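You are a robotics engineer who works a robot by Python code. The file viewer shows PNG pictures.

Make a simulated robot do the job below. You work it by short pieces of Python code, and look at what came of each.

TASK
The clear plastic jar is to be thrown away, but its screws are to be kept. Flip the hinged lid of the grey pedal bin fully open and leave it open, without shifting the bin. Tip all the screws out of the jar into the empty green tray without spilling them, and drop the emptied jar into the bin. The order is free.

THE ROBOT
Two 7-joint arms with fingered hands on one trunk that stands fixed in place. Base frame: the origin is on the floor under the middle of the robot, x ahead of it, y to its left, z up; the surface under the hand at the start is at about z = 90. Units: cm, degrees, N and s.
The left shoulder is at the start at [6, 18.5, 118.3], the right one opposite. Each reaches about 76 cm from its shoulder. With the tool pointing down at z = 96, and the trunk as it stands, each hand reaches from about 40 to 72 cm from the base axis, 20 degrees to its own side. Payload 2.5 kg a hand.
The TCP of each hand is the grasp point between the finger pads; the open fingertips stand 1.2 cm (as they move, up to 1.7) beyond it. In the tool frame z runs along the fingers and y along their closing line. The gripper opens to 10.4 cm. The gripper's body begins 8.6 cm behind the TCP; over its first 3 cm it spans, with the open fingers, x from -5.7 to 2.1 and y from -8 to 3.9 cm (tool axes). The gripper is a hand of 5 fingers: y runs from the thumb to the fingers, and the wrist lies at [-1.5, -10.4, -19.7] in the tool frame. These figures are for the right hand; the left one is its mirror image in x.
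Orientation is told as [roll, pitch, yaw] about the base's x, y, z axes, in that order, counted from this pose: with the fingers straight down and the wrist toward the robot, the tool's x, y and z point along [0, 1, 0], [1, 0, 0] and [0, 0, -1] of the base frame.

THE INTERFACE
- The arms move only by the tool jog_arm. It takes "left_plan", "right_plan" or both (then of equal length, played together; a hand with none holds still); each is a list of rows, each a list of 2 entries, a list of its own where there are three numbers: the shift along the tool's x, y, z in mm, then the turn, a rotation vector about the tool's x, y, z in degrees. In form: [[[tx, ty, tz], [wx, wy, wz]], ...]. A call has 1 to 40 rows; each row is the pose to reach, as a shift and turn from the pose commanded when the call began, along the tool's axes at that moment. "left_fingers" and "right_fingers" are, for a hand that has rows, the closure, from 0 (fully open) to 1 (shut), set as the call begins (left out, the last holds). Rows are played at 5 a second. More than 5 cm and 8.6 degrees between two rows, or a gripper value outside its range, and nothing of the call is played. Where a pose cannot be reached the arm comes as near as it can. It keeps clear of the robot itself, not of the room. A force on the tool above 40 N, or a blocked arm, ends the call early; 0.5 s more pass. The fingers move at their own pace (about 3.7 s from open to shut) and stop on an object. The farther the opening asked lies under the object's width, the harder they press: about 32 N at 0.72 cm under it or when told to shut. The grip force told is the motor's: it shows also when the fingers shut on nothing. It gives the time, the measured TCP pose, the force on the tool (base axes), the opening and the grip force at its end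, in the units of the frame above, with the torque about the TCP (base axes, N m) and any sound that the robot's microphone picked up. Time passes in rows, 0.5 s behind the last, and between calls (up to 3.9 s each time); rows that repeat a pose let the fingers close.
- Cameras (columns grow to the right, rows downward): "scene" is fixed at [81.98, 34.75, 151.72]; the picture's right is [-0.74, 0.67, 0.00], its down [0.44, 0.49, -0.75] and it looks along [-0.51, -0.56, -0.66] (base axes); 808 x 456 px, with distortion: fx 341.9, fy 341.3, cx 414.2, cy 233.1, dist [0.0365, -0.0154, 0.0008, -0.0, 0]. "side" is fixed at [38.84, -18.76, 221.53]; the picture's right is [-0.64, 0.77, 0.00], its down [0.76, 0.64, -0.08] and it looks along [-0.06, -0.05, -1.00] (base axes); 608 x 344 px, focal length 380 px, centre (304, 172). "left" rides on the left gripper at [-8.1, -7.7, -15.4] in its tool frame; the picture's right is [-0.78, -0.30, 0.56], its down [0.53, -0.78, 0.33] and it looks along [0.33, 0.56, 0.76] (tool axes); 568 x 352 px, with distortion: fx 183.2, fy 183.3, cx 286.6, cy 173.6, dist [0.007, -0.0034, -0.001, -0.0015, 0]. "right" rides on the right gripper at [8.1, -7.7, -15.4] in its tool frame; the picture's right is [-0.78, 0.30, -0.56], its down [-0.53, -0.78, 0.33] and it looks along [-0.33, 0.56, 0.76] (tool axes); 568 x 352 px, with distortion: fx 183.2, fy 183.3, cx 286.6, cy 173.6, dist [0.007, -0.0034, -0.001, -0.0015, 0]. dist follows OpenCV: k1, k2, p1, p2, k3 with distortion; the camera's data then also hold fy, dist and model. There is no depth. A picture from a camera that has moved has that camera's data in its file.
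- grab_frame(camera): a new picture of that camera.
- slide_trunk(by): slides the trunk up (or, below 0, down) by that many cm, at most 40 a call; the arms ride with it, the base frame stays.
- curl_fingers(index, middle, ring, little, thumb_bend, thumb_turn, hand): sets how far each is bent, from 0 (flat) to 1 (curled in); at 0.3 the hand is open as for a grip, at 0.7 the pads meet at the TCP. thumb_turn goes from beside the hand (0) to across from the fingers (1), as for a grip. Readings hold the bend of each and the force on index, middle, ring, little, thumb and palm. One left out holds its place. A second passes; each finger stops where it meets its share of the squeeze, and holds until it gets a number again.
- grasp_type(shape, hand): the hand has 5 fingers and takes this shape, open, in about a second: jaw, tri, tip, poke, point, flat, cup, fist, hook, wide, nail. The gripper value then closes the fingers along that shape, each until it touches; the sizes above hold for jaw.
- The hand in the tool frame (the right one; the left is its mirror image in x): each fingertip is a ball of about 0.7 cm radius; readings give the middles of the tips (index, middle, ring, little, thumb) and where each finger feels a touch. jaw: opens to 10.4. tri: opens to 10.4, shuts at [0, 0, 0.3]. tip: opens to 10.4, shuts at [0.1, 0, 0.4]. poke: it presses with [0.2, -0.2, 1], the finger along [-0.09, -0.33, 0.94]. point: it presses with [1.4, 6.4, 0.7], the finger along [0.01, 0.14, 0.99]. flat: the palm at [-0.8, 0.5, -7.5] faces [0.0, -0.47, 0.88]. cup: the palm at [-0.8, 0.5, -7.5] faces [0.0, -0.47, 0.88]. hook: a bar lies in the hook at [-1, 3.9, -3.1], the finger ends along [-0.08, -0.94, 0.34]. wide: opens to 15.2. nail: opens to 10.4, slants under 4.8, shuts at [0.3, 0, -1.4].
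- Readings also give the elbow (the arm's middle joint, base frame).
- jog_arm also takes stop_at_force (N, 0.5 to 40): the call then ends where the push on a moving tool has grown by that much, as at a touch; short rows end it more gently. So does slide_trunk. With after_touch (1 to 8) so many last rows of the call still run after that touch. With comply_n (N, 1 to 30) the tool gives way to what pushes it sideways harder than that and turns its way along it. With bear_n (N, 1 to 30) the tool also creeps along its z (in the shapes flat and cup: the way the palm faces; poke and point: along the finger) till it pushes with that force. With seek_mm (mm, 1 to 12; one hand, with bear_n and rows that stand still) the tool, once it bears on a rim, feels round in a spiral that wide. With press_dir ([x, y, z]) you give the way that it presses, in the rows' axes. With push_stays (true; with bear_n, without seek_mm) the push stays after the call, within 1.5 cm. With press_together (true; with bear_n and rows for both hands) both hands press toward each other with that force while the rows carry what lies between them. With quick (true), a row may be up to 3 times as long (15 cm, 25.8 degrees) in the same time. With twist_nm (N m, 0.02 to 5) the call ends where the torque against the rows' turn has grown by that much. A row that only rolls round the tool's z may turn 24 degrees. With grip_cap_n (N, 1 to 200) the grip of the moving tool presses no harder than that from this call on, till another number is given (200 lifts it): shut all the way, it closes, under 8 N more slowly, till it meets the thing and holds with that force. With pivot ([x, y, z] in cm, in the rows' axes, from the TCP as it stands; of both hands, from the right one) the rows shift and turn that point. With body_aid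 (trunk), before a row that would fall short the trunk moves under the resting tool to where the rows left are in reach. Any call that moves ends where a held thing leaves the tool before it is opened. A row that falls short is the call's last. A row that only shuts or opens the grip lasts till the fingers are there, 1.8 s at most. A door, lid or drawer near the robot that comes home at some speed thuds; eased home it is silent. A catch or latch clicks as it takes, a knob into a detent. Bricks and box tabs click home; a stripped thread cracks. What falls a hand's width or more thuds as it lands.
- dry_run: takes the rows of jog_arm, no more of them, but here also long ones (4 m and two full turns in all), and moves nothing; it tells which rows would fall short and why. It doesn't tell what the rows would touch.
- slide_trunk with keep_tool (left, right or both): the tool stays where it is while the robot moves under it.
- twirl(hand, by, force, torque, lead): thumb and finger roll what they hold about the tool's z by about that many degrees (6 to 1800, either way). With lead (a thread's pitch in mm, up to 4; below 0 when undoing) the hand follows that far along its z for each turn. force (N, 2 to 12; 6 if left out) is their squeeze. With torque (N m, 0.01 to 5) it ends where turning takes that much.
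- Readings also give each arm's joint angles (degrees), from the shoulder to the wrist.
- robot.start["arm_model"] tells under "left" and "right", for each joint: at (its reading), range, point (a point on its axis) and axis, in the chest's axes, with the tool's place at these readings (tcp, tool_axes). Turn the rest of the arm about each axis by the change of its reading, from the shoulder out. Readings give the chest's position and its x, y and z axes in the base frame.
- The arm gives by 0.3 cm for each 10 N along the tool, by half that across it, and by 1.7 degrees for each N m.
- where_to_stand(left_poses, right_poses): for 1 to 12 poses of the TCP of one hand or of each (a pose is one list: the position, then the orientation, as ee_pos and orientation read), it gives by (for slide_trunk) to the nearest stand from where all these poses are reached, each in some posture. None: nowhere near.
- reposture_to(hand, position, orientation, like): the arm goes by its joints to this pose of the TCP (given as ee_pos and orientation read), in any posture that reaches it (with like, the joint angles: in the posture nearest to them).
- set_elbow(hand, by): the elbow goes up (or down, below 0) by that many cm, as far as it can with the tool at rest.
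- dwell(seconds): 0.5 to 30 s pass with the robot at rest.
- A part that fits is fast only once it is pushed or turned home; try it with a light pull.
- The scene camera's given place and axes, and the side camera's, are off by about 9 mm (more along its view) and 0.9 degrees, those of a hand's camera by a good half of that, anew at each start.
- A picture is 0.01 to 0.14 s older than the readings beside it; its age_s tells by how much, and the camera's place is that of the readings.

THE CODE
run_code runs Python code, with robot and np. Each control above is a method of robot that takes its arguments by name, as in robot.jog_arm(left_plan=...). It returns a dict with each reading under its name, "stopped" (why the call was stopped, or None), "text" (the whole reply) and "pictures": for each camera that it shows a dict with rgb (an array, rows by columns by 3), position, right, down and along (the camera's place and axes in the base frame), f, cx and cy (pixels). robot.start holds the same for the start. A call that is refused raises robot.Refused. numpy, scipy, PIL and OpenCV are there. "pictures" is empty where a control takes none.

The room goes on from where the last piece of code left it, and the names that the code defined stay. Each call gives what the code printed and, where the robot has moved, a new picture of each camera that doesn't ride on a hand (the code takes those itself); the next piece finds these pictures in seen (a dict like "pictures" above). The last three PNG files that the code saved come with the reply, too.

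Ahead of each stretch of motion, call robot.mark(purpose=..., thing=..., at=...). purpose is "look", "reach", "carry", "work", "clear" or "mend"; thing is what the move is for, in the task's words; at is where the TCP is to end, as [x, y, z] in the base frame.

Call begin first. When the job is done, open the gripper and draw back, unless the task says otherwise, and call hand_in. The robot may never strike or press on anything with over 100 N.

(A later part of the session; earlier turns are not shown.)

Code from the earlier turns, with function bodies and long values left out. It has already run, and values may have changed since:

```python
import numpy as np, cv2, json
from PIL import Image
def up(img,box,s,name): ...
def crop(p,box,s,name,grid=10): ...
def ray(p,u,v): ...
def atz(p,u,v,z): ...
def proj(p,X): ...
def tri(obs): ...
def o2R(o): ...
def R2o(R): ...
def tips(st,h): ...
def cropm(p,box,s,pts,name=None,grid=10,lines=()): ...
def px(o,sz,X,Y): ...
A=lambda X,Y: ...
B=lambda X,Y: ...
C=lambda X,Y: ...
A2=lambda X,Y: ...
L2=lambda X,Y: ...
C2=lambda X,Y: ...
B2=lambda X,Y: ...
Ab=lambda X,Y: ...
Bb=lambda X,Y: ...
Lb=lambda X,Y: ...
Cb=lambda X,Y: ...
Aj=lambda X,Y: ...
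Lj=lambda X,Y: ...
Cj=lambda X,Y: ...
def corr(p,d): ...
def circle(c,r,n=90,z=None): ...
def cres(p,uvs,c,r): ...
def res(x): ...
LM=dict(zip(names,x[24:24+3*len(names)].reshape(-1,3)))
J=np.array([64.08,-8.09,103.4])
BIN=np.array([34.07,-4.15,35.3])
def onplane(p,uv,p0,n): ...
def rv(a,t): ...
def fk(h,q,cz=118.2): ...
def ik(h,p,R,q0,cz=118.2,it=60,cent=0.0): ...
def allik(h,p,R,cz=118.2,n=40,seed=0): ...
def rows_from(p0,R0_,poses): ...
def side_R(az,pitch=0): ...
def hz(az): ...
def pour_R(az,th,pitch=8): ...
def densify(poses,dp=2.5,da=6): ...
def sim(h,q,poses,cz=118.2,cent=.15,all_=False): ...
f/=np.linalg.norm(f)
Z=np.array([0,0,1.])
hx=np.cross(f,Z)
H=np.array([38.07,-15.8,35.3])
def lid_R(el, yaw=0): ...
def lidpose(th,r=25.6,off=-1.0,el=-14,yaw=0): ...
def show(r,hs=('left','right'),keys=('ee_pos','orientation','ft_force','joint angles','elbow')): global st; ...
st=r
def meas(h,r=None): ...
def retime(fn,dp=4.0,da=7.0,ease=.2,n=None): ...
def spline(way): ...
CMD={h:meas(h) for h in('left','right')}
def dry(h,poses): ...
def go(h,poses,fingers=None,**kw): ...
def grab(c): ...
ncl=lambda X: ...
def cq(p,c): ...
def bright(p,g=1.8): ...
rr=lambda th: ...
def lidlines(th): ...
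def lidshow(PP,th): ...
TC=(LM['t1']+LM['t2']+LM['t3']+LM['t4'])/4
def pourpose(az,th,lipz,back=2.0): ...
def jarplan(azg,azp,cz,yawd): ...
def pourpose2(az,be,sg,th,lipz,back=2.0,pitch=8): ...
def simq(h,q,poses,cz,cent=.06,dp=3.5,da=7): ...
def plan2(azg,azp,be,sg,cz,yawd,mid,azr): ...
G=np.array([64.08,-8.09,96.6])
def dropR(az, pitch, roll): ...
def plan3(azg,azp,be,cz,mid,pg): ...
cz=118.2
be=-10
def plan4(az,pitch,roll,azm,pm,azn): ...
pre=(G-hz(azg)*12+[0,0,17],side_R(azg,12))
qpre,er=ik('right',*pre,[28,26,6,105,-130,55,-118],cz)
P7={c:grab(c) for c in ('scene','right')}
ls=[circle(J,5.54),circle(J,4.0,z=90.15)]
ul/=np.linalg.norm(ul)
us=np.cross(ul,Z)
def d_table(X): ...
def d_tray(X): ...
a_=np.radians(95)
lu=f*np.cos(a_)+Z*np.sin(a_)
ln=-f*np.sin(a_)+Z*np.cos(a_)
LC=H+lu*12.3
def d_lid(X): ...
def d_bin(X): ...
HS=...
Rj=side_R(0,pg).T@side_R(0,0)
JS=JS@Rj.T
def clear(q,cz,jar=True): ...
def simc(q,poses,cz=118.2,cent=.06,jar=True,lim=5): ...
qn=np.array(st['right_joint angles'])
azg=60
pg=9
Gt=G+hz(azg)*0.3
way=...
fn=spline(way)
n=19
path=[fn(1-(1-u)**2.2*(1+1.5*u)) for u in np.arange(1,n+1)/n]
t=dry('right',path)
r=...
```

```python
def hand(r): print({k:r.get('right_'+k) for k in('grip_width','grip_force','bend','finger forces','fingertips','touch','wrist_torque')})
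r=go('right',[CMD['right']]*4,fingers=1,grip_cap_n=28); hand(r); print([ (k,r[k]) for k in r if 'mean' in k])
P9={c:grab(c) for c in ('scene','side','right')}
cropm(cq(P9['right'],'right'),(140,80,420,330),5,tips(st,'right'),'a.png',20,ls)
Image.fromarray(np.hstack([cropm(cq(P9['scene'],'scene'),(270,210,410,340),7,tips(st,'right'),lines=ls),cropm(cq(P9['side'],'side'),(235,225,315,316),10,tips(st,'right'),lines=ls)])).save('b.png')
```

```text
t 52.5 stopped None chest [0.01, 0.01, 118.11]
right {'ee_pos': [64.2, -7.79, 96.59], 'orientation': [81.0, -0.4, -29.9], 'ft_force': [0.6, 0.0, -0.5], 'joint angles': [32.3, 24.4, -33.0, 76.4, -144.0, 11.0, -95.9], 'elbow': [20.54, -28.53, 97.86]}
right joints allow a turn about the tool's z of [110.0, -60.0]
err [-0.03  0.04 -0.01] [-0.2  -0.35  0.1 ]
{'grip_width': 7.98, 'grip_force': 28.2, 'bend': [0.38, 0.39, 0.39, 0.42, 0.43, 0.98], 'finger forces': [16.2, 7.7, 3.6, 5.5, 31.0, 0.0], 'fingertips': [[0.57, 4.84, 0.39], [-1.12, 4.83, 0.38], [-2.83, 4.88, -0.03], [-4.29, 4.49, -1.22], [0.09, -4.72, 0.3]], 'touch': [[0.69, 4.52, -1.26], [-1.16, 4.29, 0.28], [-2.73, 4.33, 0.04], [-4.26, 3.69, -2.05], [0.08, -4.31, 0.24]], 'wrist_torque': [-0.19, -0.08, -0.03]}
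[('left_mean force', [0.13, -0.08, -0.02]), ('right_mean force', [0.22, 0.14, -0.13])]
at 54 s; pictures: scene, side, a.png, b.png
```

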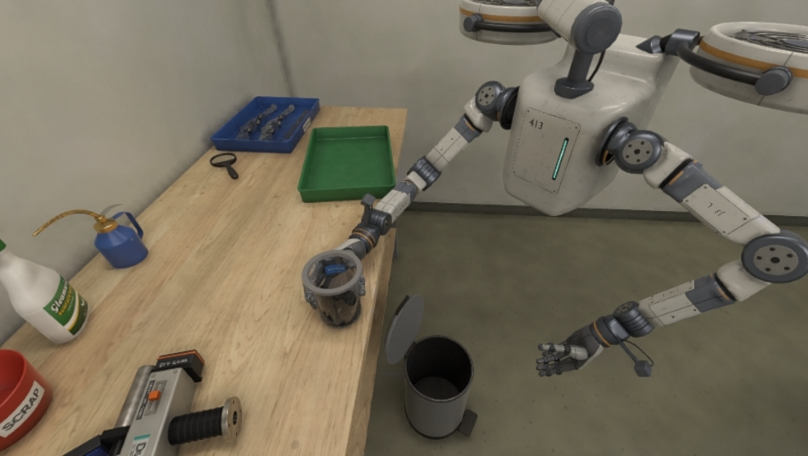

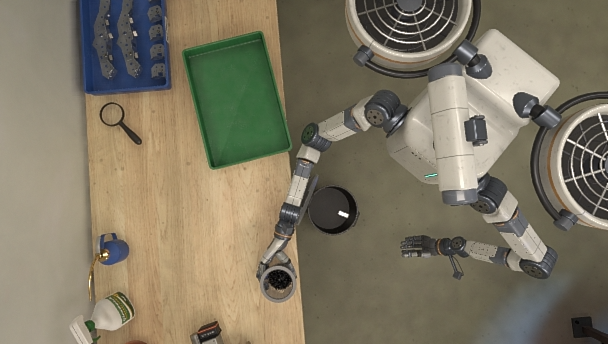

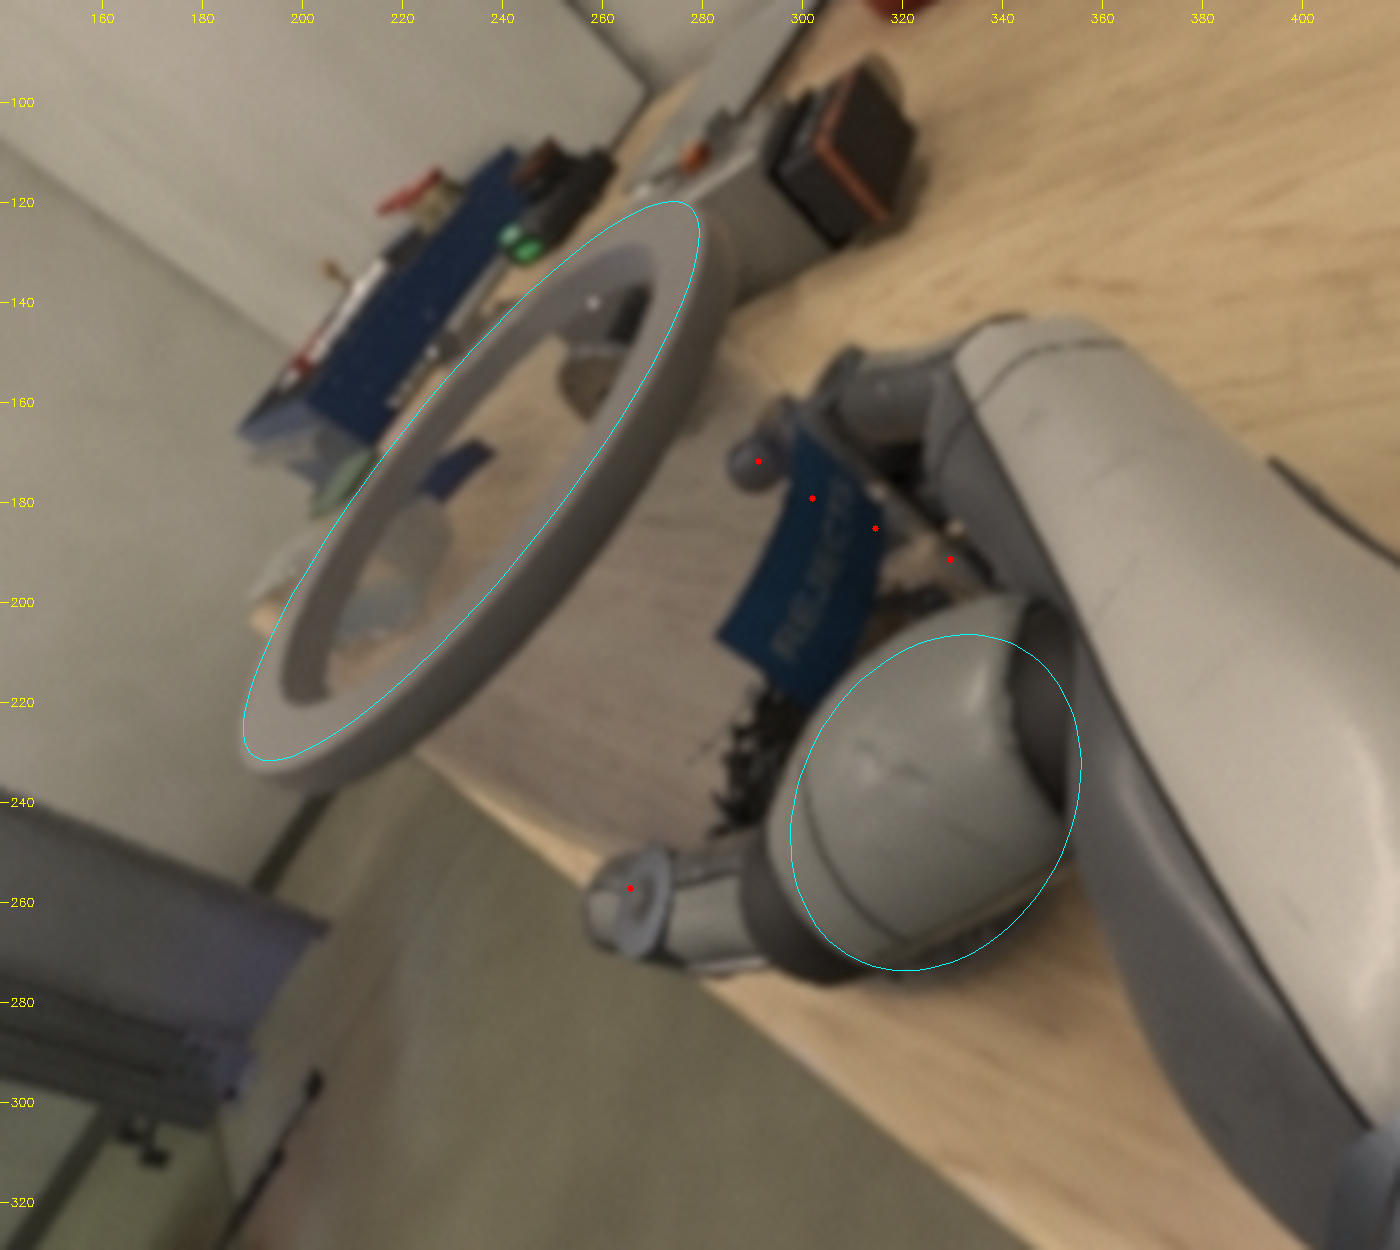

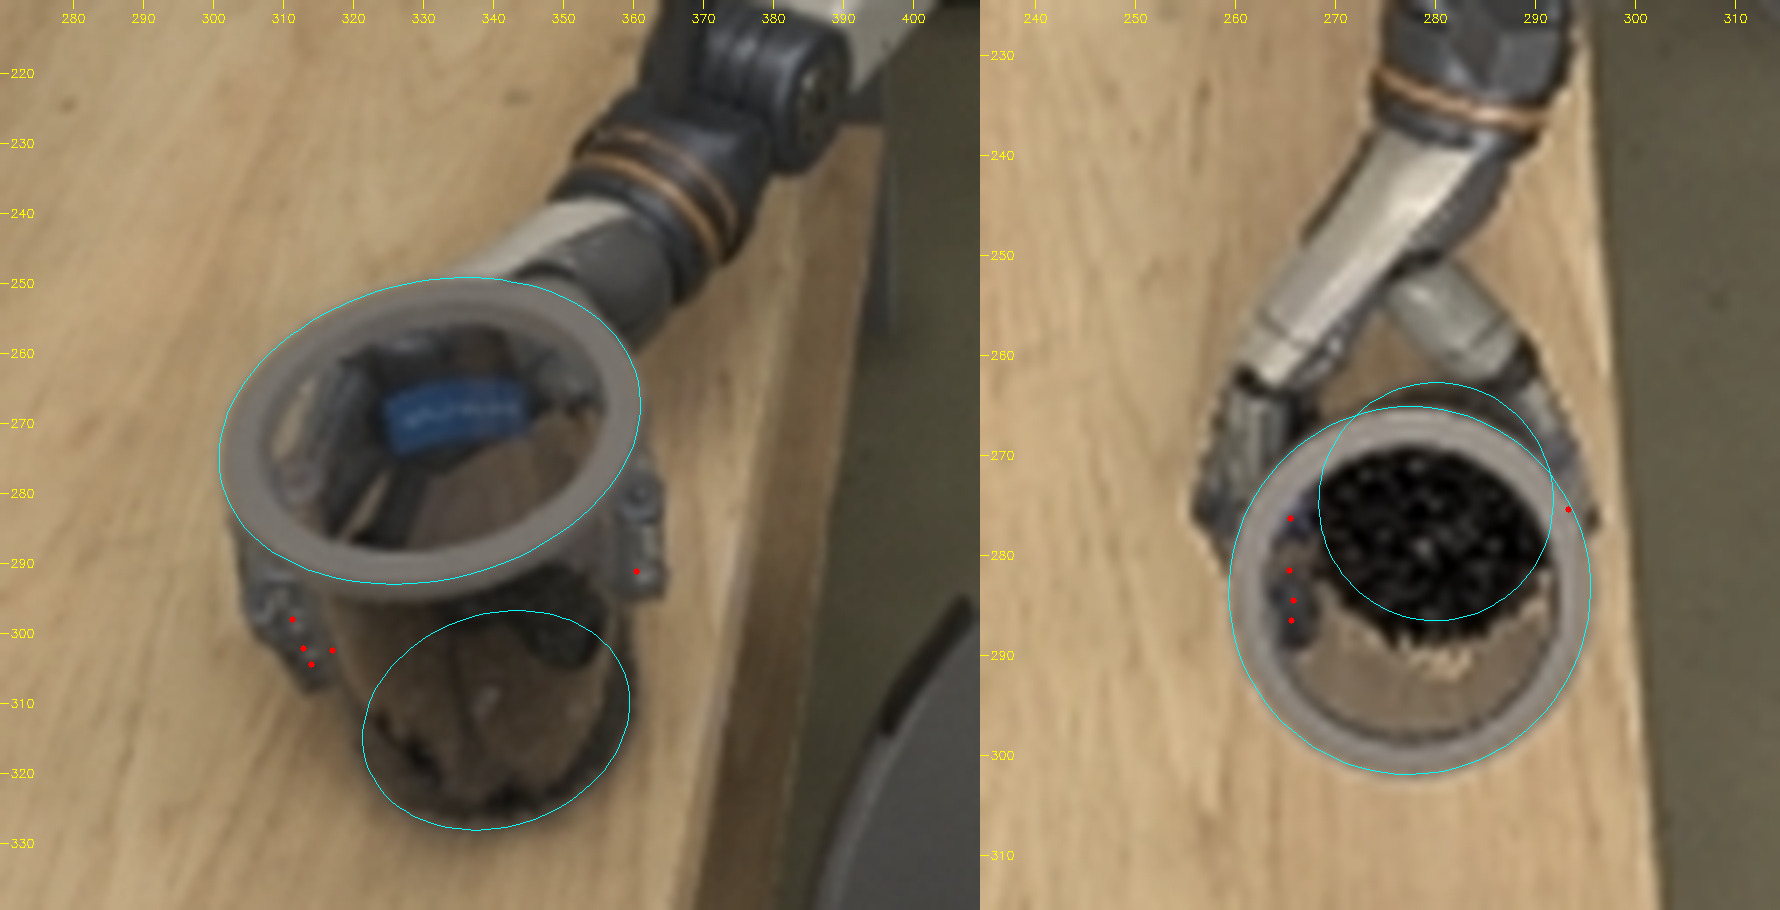

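```python
Rj=side_R(0,pg).T@side_R(0,0)
JS=np.array([[x_,rj*np.cos(b),rj*np.sin(b)] for x_,rj in((6.8,5.65),(5.8,5.65),(-6.5,4.2)) for b in np.linspace(0,6.28,16)])@Rj.T
pe=Gt+np.array([-1,-3,10.])
path=retime(spline([CMD['right'],(Gt+[-.1,-.3,4],side_R(azg,pg)),(pe,side_R(azg-2,pg))]),dp=1.6,ease=.3)
robot.mark(purpose='carry',thing='clear plastic jar',at=pe.round(1).tolist())
r=go('right',path); hand(r)
P10={c:grab(c) for c in ('scene','right')}
crop(P10['right'],(140,80,420,330),5,'a.png',20)
qn=np.array(st['right_joint angles'])
def pp(th,z,azp,be,back):
    ax=hz(azp+be); d=np.cross(ax,Z); t=np.radians(th); a=np.cos(t)*Z+np.sin(t)*d
    lip=np.array([TC[0],TC[1],z])-d*back+us*1.0
    return lip-6.8*a-5.6*(np.cos(t)*d-np.sin(t)*Z),rv(ax,t)@side_R(azp,pg)
print(us)
for azp,be,back in[(10,0,1),(0,0,1),(-8,0,1)]:
    w=[(np.array([52,-38,107]),side_R(35,pg)),pp(15,111,azp,be,back+4),pp(45,105.5,azp,be,back),pp(70,99.5,azp,be,back),pp(90,95.5,azp,be,back),pp(110,95,azp,be,back),pp(135,96,azp,be,back)]
    print(azp); simc(qn,w); print(dry('right',w)[:200]); print(np.array([a[0] for a in w]))
```

```text
t 57.4 stopped None chest [0.05, 0.01, 118.11]
right {'ee_pos': [63.25, -10.83, 106.51], 'orientation': [81.0, 0.2, -32.2], 'ft_force': [0.8, -0.7, -3.9], 'joint angles': [34.3, 28.7, -23.3, 93.1, -146.8, 30.9, -89.1], 'elbow': [21.07, -30.98, 99.36]}
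right joints allow a turn about the tool's z of [120.0, -90.0]
err [ 0.02  0.   -0.09] [ 0.11  0.17 -0.2 ]
{'grip_width': 7.98, 'grip_force': 28.3, 'bend': [0.38, 0.39, 0.39, 0.42, 0.43, 0.99], 'finger forces': [16.5, 8.3, 4.1, 2.2, 30.6, 0.0], 'fingertips': [[0.55, 4.69, 0.37], [-1.12, 4.83, 0.38], [-2.7, 4.8, -0.02], [-4.31, 4.56, -1.33], [-0.01, -4.75, 0.31]], 'touch': [[0.68, 4.49, -1.3], [-1.03, 4.32, 0.28], [-2.72, 4.27, -0.12], [-4.32, 3.92, -1.7], [0.04, -4.29, 0.14]], 'wrist_torque': [0.04, -0.01, -0.01]}
[ 0.82 -0.58  0.  ]
10
[  -9.   48.   23.  109. -132.   28.  -91.] e0.0 elb [  5. -39. 101.] wr [ 30. -41. 109.] {'up-tray': 4.5, 'elb-tray': 3.4, 'fore-tray': 3.9}
[ -45.   10.   75.  137. -110.   45.  -98.] e0.0 elb [-12. -25.  99.] wr [  6. -40. 110.] {'jar-tray': 4.5}
[ -42.   23.   81.  125. -100.   68.  -77.] e0.0 elb [-10. -31. 100.] wr [  7. -46. 113.] {'hand-tray': 4.4, 'jar-tray': 4.5}
[-40.  30.  80. 113. -90.  81. -65.] e0.0 elb [ -8. -34. 101.] wr [  8. -51. 113.] {'hand-tray': 2.2, 'jar-tray': 3.1}
[-38.  37.  78.  97. -81.  89. -58.] e0.0 elb [ -6. -36. 102.] wr [  8. -56. 112.] {'hand-table': 4.7, 'hand-tray': 2.0, 'jar-tray': 3.2}
[-37.  49.  76.  78. -70.  98. -50.] e0.0 elb [ -4. -40. 105.] wr [  9. -61. 112.] {'hand-tray': 2.7, 'jar-table': 4.9, 'jar-tray': 4.5}
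[-32.  66.  65.  43. -55. 110. -44.] e0.0 elb [  2. -44. 110.] wr [ 11. -68. 111.] {'jar-table': 4.9}
every row is in reach
right fingertips at the last pose, as now bent (base frame): [[28.5, -53.5, 101.1], [28.1, -52.4, 102.2], [27.2, -51.4, 103.3], [25.5, -50.8, 104.4], [29.4, -59.7, 108.2]]
[[ 52.   -38.   107.  ]
 [ 26.77 -46.42 105.88]
 [ 27.19 -48.79 104.65]
 [ 27.27 -49.24 102.44]
 [ 27.53 -50.73 101.1 ]
 [ 27.94 -53.02 102.59]
 [ 28.57 -56.59 104.77]]
0
[  -9.   48.   23.  109. -132.   28.  -91.] e0.0 elb [  5. -39. 101.] wr [ 30. -41. 109.] {'up-tray': 4.5, 'elb-tray': 3.4, 'fore-tray': 3.9}
[ -33.    7.   68.  144. -137.   54.  -83.] e0.1 elb [ -8. -23.  95.] wr [  9. -37. 110.] {'jar-tray': 4.5}
[ -30.   20.   76.  133. -119.   75.  -65.] e0.0 elb [ -6. -29.  96.] wr [  9. -42. 113.] {'hand-tray': 4.9}
[ -30.   25.   78.  122. -105.   84.  -53.] e0.0 elb [ -5. -32.  97.] wr [  9. -47. 113.] {'hand-tray': 3.0, 'jar-tray': 4.3}
[-30.  31.  77. 107. -93.  88. -46.] e0.0 elb [ -5. -34.  99.] wr [  9. -52. 112.] {'hand-table': 4.7, 'hand-tray': 2.8, 'jar-tray': 4.3}
[-30.  41.  78.  90. -80.  94. -38.] e0.0 elb [ -3. -38. 102.] wr [  9. -58. 112.] {'hand-tray': 3.4, 'jar-table': 4.9}
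[-30.  54.  75.  63. -64. 102. -30.] e0.0 elb [ -1. -41. 106.] wr [  9. -65. 111.] {'jar-table': 4.9}
every row is in reach
right fingertips at the last pose, as now bent (base frame): [[29.4, -53.5, 101.1], [29.1, -52.3, 102.2], [28.5, -51.2, 103.3], [26.9, -50.4, 104.4], [29.2, -59.8, 108.2]]
[[ 52.   -38.   107.  ]
 [ 28.89 -46.24 105.88]
 [ 28.89 -48.64 104.65]
 [ 28.89 -49.1  102.44]
 [ 28.89 -50.61 101.1 ]
 [ 28.89 -52.93 102.59]
 [ 28.89 -56.56 104.77]]
-8
[  -9.   48.   23.  109. -132.   28.  -91.] e0.0 elb [  5. -39. 101.] wr [ 30. -41. 109.] {'up-tray': 4.5, 'elb-tray': 3.4, 'fore-tray': 3.9}
[ -21.    4.   61.  144. -154.   58.  -81.] e1.2 elb [ -3. -22.  93.] wr [ 12. -35. 109.] {'jar-tray': 4.5}
[ -17.   16.   71.  138. -136.   84.  -60.] e0.8 elb [ -1. -28.  94.] wr [ 12. -40. 113.] {}
[ -18.   21.   74.  128. -119.   89.  -46.] e0.0 elb [ -1. -30.  95.] wr [ 11. -44. 113.] {'hand-tray': 3.4}
[ -20.   26.   76.  114. -105.   91.  -38.] e0.0 elb [ -2. -32.  96.] wr [ 10. -50. 112.] {'hand-table': 4.7, 'hand-tray': 3.0}
[-22.  35.  78.  99. -90.  94. -29.] e0.0 elb [ -2. -36.  99.] wr [  9. -55. 112.] {'hand-tray': 3.6, 'jar-table': 4.9}
[-24.  47.  79.  75. -73.  98. -21.] e0.0 elb [ -1. -39. 102.] wr [  8. -62. 111.] {'jar-table': 4.9}
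right hand would fall short: row 2, 3 (row 2: joint 4 at its end (1 is at the shoulder); short by 3.6 cm and 7.0 degrees; another posture of the arm reaches the last pose; with body_aid the robot look
[[ 52.   -38.   107.  ]
 [ 30.58 -46.36 105.88]
 [ 30.25 -48.74 104.65]
 [ 30.18 -49.19 102.44]
 [ 29.97 -50.68 101.1 ]
 [ 29.65 -52.99 102.59]
 [ 29.15 -56.58 104.77]]
at 60 s; pictures: scene, side, a.png
```

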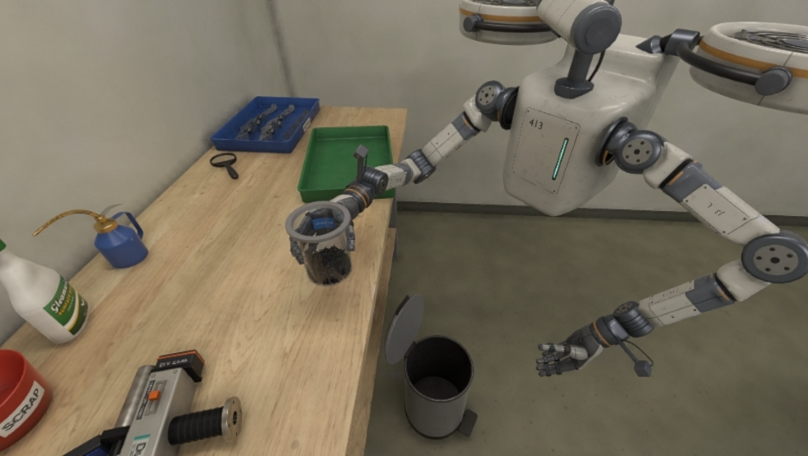

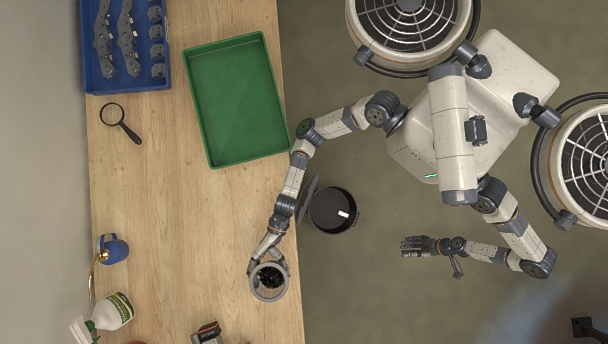

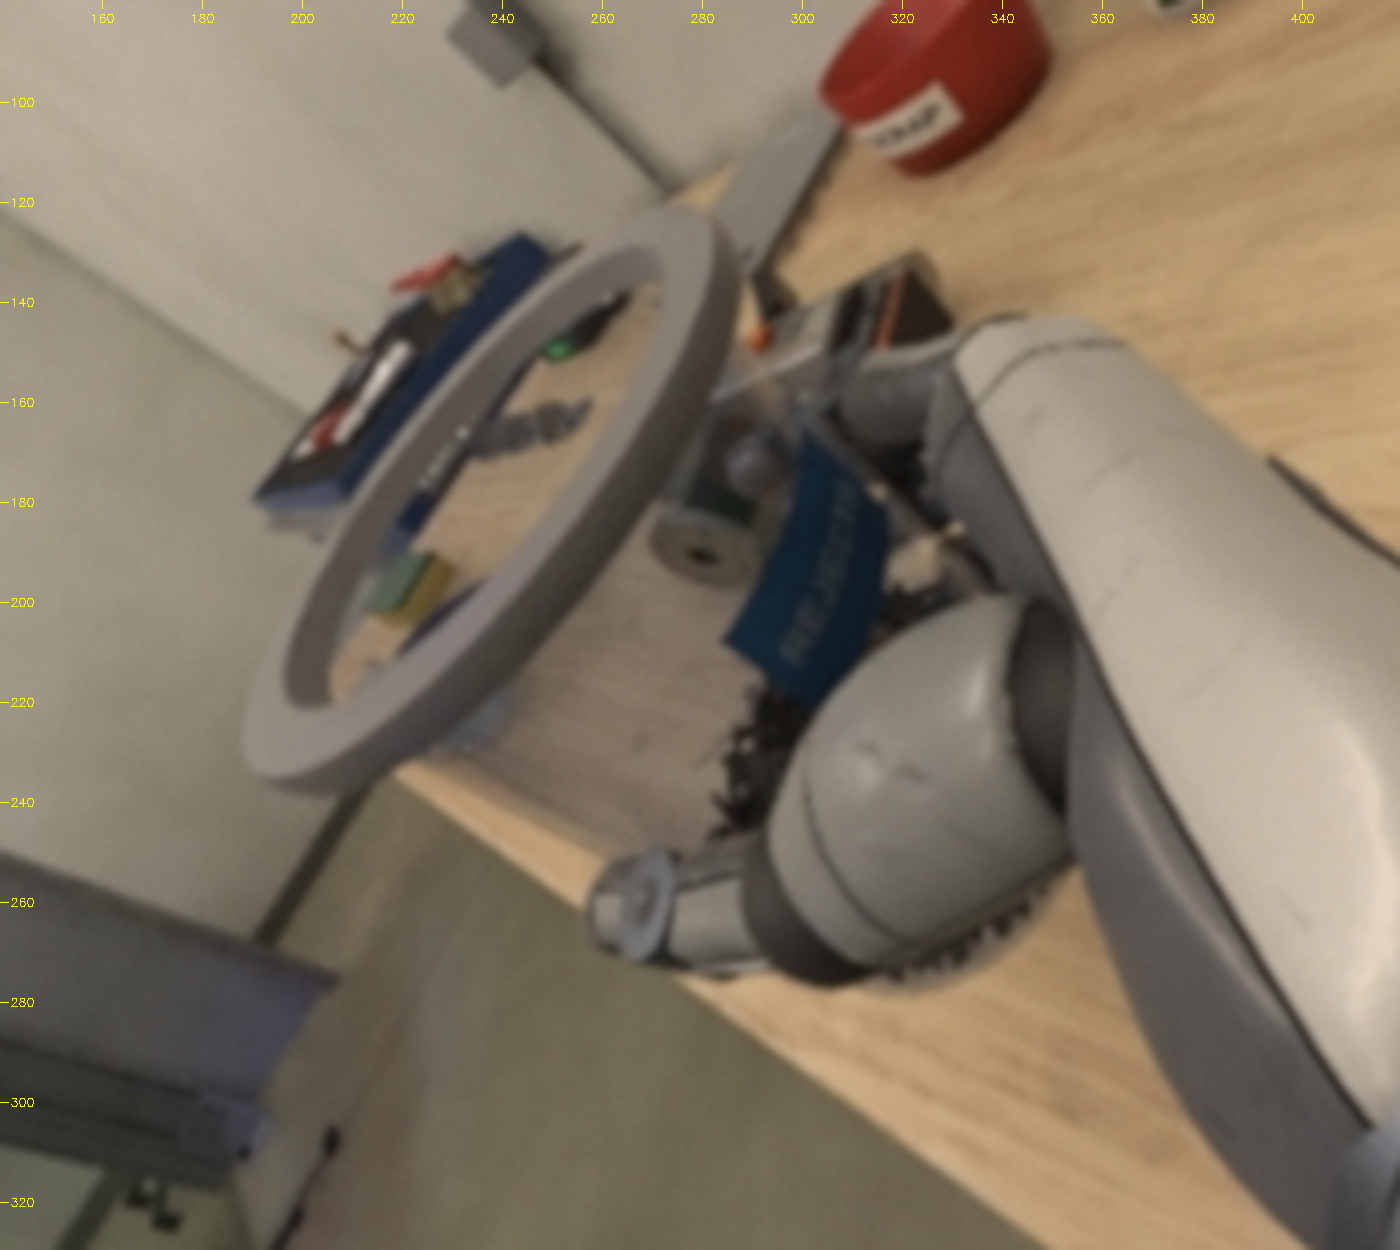

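```python
azp=3
from scipy.interpolate import PchipInterpolator as PC
lz=PC([45,60,75,90,105,120,140],[105.5,101.8,98.4,95.8,95.4,96,97.3]); bk=PC([45,90,105,120,140],[-1.5,-1.5,-1,1,2.5])
pour=lambda th:pp(th,float(lz(th)),azp,0,float(bk(th)))
way=[CMD['right'],(np.array([53,-37,107]),side_R(35,pg)),(np.array([40,-48,106.5]),pour_R(17,15,pg)),(np.array([31.5,-51,104.8]),pour_R(7,42,pg)),pour(60)]
path=retime(spline(way),dp=3.2,da=5,ease=.22)
ppath=[pour(t) for t in np.interp(np.arange(1,41),[0,5,33,40],[60,76,124,138])]
q=simc(qn,way[1:]+[pour(t) for t in(75,90,105,120,138)])
t=dry('right',path[::2]+ppath[::3]); print(len(path),t)
if t.startswith('every row'):
    robot.mark(purpose='carry',thing='clear plastic jar',at=path[-1][0].round(1).tolist())
    r=go('right',path); hand(r)
    P11={c:grab(c) for c in ('scene','side','right')}
    crop(P11['right'],(0,0,568,352),3,'a.png',20)
    Image.fromarray(np.hstack([crop(P11['scene'],(280,80,430,215),6,None),crop(P11['side'],(170,15,320,177),5,None)])).save('b.png')
```

```text
[  -5.   46.   20.  109. -136.   30.  -91.] e0.0 elb [  6. -38. 100.] wr [ 31. -40. 109.] {'up-tray': 4.5, 'elb-tray': 3.4, 'fore-tray': 3.9}
[ -27.   34.   56.  120. -126.   47.  -86.] e0.0 elb [ -3. -35.  99.] wr [ 18. -45. 111.] {'jar-tray': 4.5}
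[ -33.   29.   74.  122. -112.   67.  -73.] e0.0 elb [ -6. -33.  99.] wr [ 11. -47. 113.] {}
[ -34.   28.   79.  118. -104.   77.  -63.] e0.0 elb [ -7. -33.  99.] wr [  9. -48. 113.] {'hand-tray': 4.1}
[-33.  32.  78. 109. -96.  83. -57.] e0.0 elb [ -6. -34. 100.] wr [  9. -52. 113.] {'hand-table': 5.0, 'hand-tray': 3.4}
[-33.  37.  78.  97. -88.  88. -52.] e0.0 elb [ -5. -36. 101.] wr [  9. -56. 112.] {'hand-table': 5.0, 'hand-tray': 3.4}
[-33.  44.  78.  85. -79.  94. -46.] e0.0 elb [ -3. -39. 103.] wr [  9. -60. 112.] {'hand-tray': 4.2}
[-33.  49.  77.  77. -70.  98. -37.] e0.0 elb [ -2. -40. 104.] wr [  9. -62. 112.] {}
[-32.  57.  74.  61. -59. 104. -29.] e0.0 elb [ -1. -42. 107.] wr [ 10. -65. 112.] {}
31 every row is in reach
right fingertips at the last pose, as now bent (base frame): [[29.0, -52.2, 102.3], [28.7, -51.3, 103.6], [28.0, -50.2, 104.8], [26.5, -49.5, 105.9], [29.2, -59.0, 109.1]]
t 69.1 stopped None chest [0.03, -0.01, 118.11]
right {'ee_pos': [28.41, -51.31, 103.23], 'orientation': [81.4, 60.1, -86.6], 'ft_force': [-0.7, 0.1, -4.7], 'joint angles': [-47.8, 29.8, 77.8, 118.8, -97.5, 64.9, -60.7], 'elbow': [-10.44, -33.32, 102.75]}
right joints allow a turn about the tool's z of [360.0, -60.0]
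err [-0.1  -0.08 -0.02] [ 0.11 -0.19  0.05]
{'grip_width': 7.76, 'grip_force': 28.1, 'bend': [0.38, 0.38, 0.38, 0.41, 0.45, 0.99], 'finger forces': [19.3, 9.5, 3.7, 2.3, 30.6, 0.1], 'fingertips': [[0.62, 4.85, 0.4], [-1.04, 4.93, 0.41], [-2.74, 4.93, -0.01], [-4.27, 4.71, -1.4], [0.08, -4.6, 0.29]], 'touch': [[0.74, 4.58, -1.21], [-1.12, 4.4, 0.3], [-2.73, 4.4, 0.0], [-4.26, 3.96, -1.7], [0.02, -4.18, 0.18]], 'wrist_torque': [-0.15, -0.02, 0.03]}
at 71 s; pictures: scene, side, a.png, b.png
```

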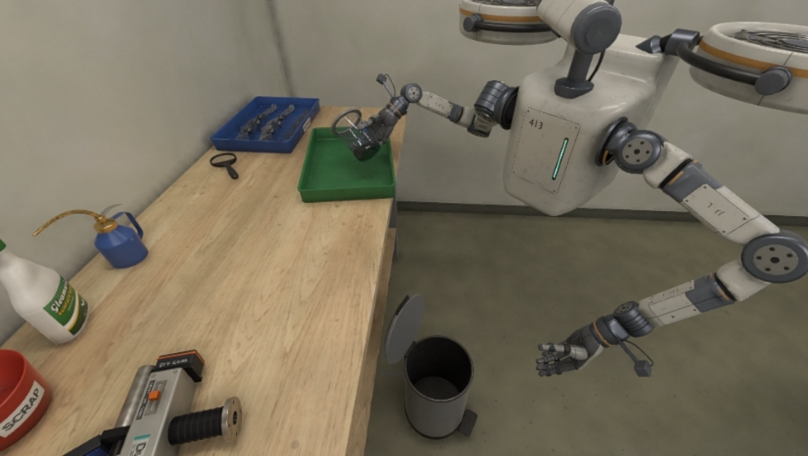

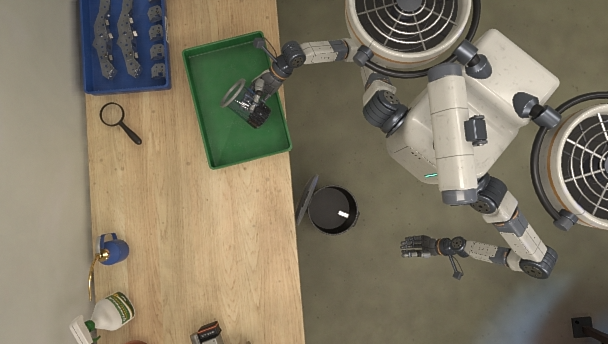

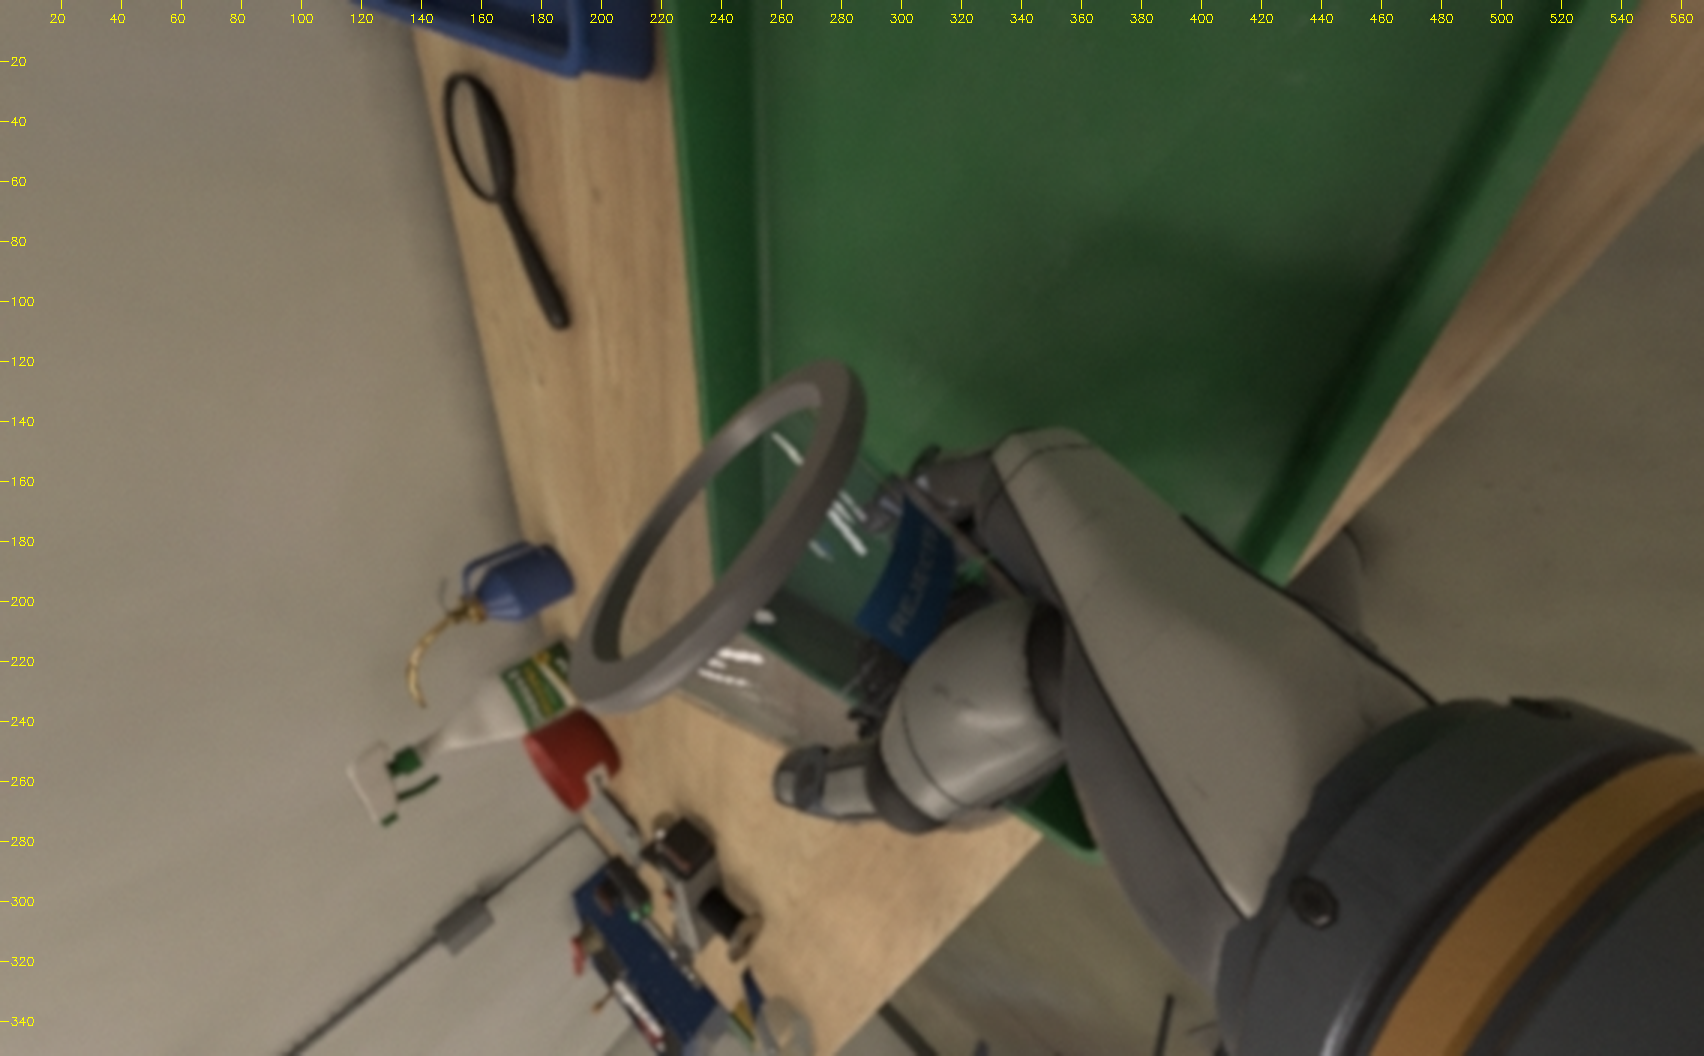

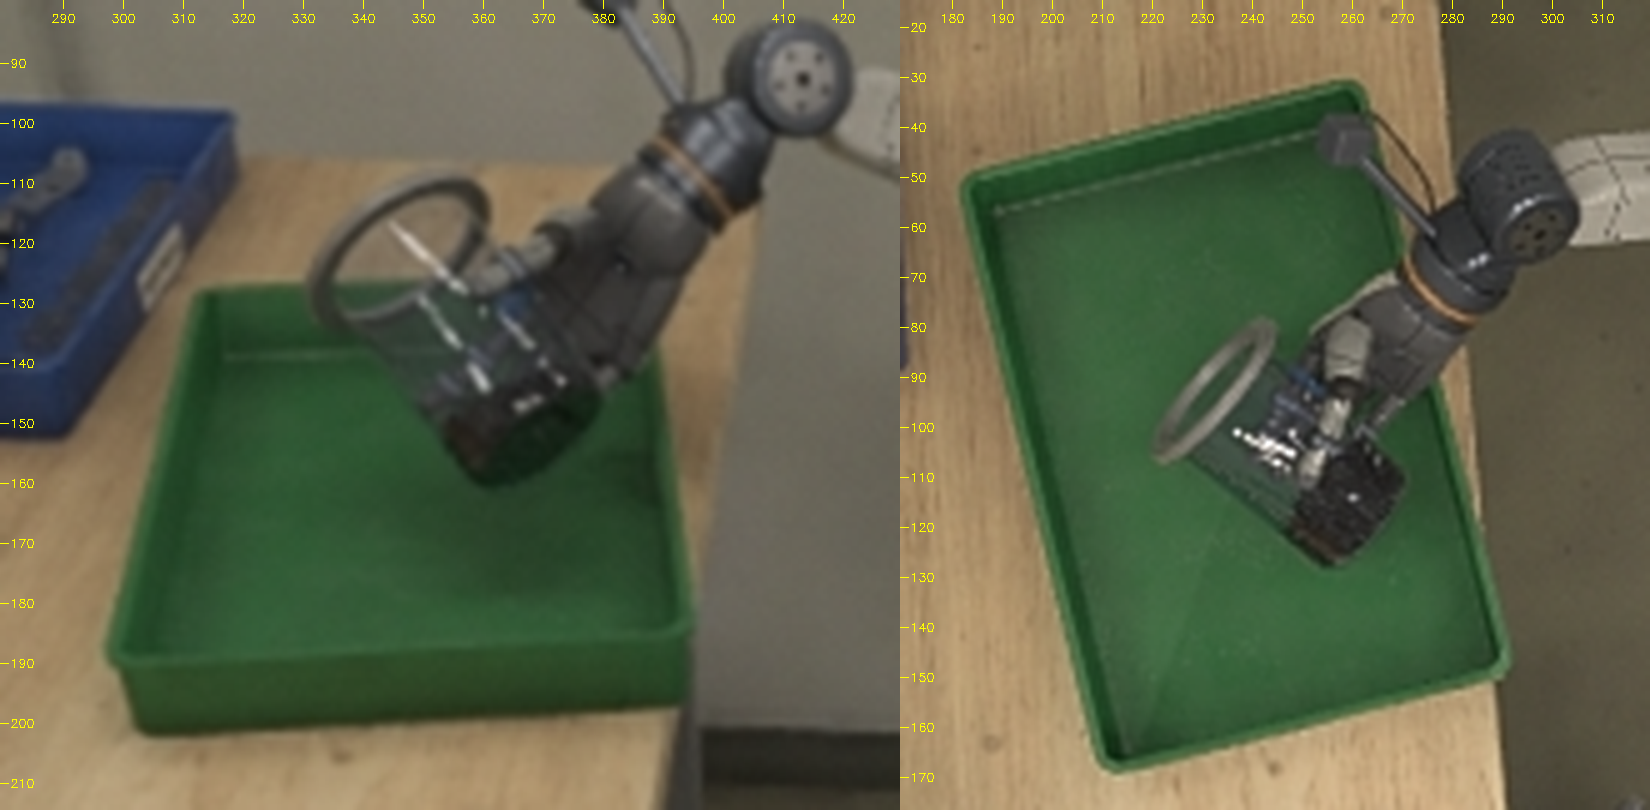

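```python
lz=PC([45,60,75,90,105,120,140],[105.5,101.8,98.1,95.3,94.8,95.4,97.0])
path=[pour(t) for t in np.interp(np.arange(1,33),[0,1,8,32],[60,61.5,82,116])]
t=dry('right',path); print(t[:100])
def look():
    PP={c:grab(c) for c in ('scene','side','right')}
    crop(bright(PP['right'],1.4),(0,0,568,352),3,'a.png',20)
    Image.fromarray(np.hstack([crop(bright(PP['scene'],1.3),(280,80,430,215),6,None),crop(bright(PP['side'],1.2),(170,15,320,177),5,None)])).save('b.png')
    return PP
if t.startswith('every row'):
    robot.mark(purpose='work',thing='screws into the green tray',at=path[-1][0].round(1).tolist())
    r=go('right',path); hand(r); P12=look()
```

```text
every row is in reach
right fingertips at the last pose, as now bent (base frame): [[29.1, -52.6, 98
t 82.5 stopped None chest [0.02, 0.0, 118.12]
right {'ee_pos': [28.71, -54.43, 103.21], 'orientation': [-98.6, 64.1, 93.5], 'ft_force': [0.4, -0.1, -1.7], 'joint angles': [-43.8, 49.4, 75.7, 78.9, -63.9, 89.9, -42.7], 'elbow': [-5.0, -40.35, 106.44]}
right joints allow a turn about the tool's z of [60.0, -120.0]
err [ 0.04 -0.15  0.01] [-0.11  0.17  0.14]
{'grip_width': 7.64, 'grip_force': 27.7, 'bend': [0.38, 0.38, 0.38, 0.41, 0.46, 0.98], 'finger forces': [19.4, 9.0, 2.9, 1.4, 30.2, 0.0], 'fingertips': [[0.62, 4.85, 0.4], [-1.04, 4.93, 0.41], [-2.74, 4.93, -0.01], [-4.23, 4.62, -1.43], [0.23, -4.61, 0.22]], 'touch': [[0.75, 4.64, -1.22], [-1.09, 4.4, 0.28], [-2.64, 4.37, -0.07], [-4.32, 3.93, -1.69], [0.15, -4.03, 0.19]], 'wrist_torque': [0.04, 0.0, -0.01]}
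at 84 s; pictures: scene, side, a.png, b.png
```

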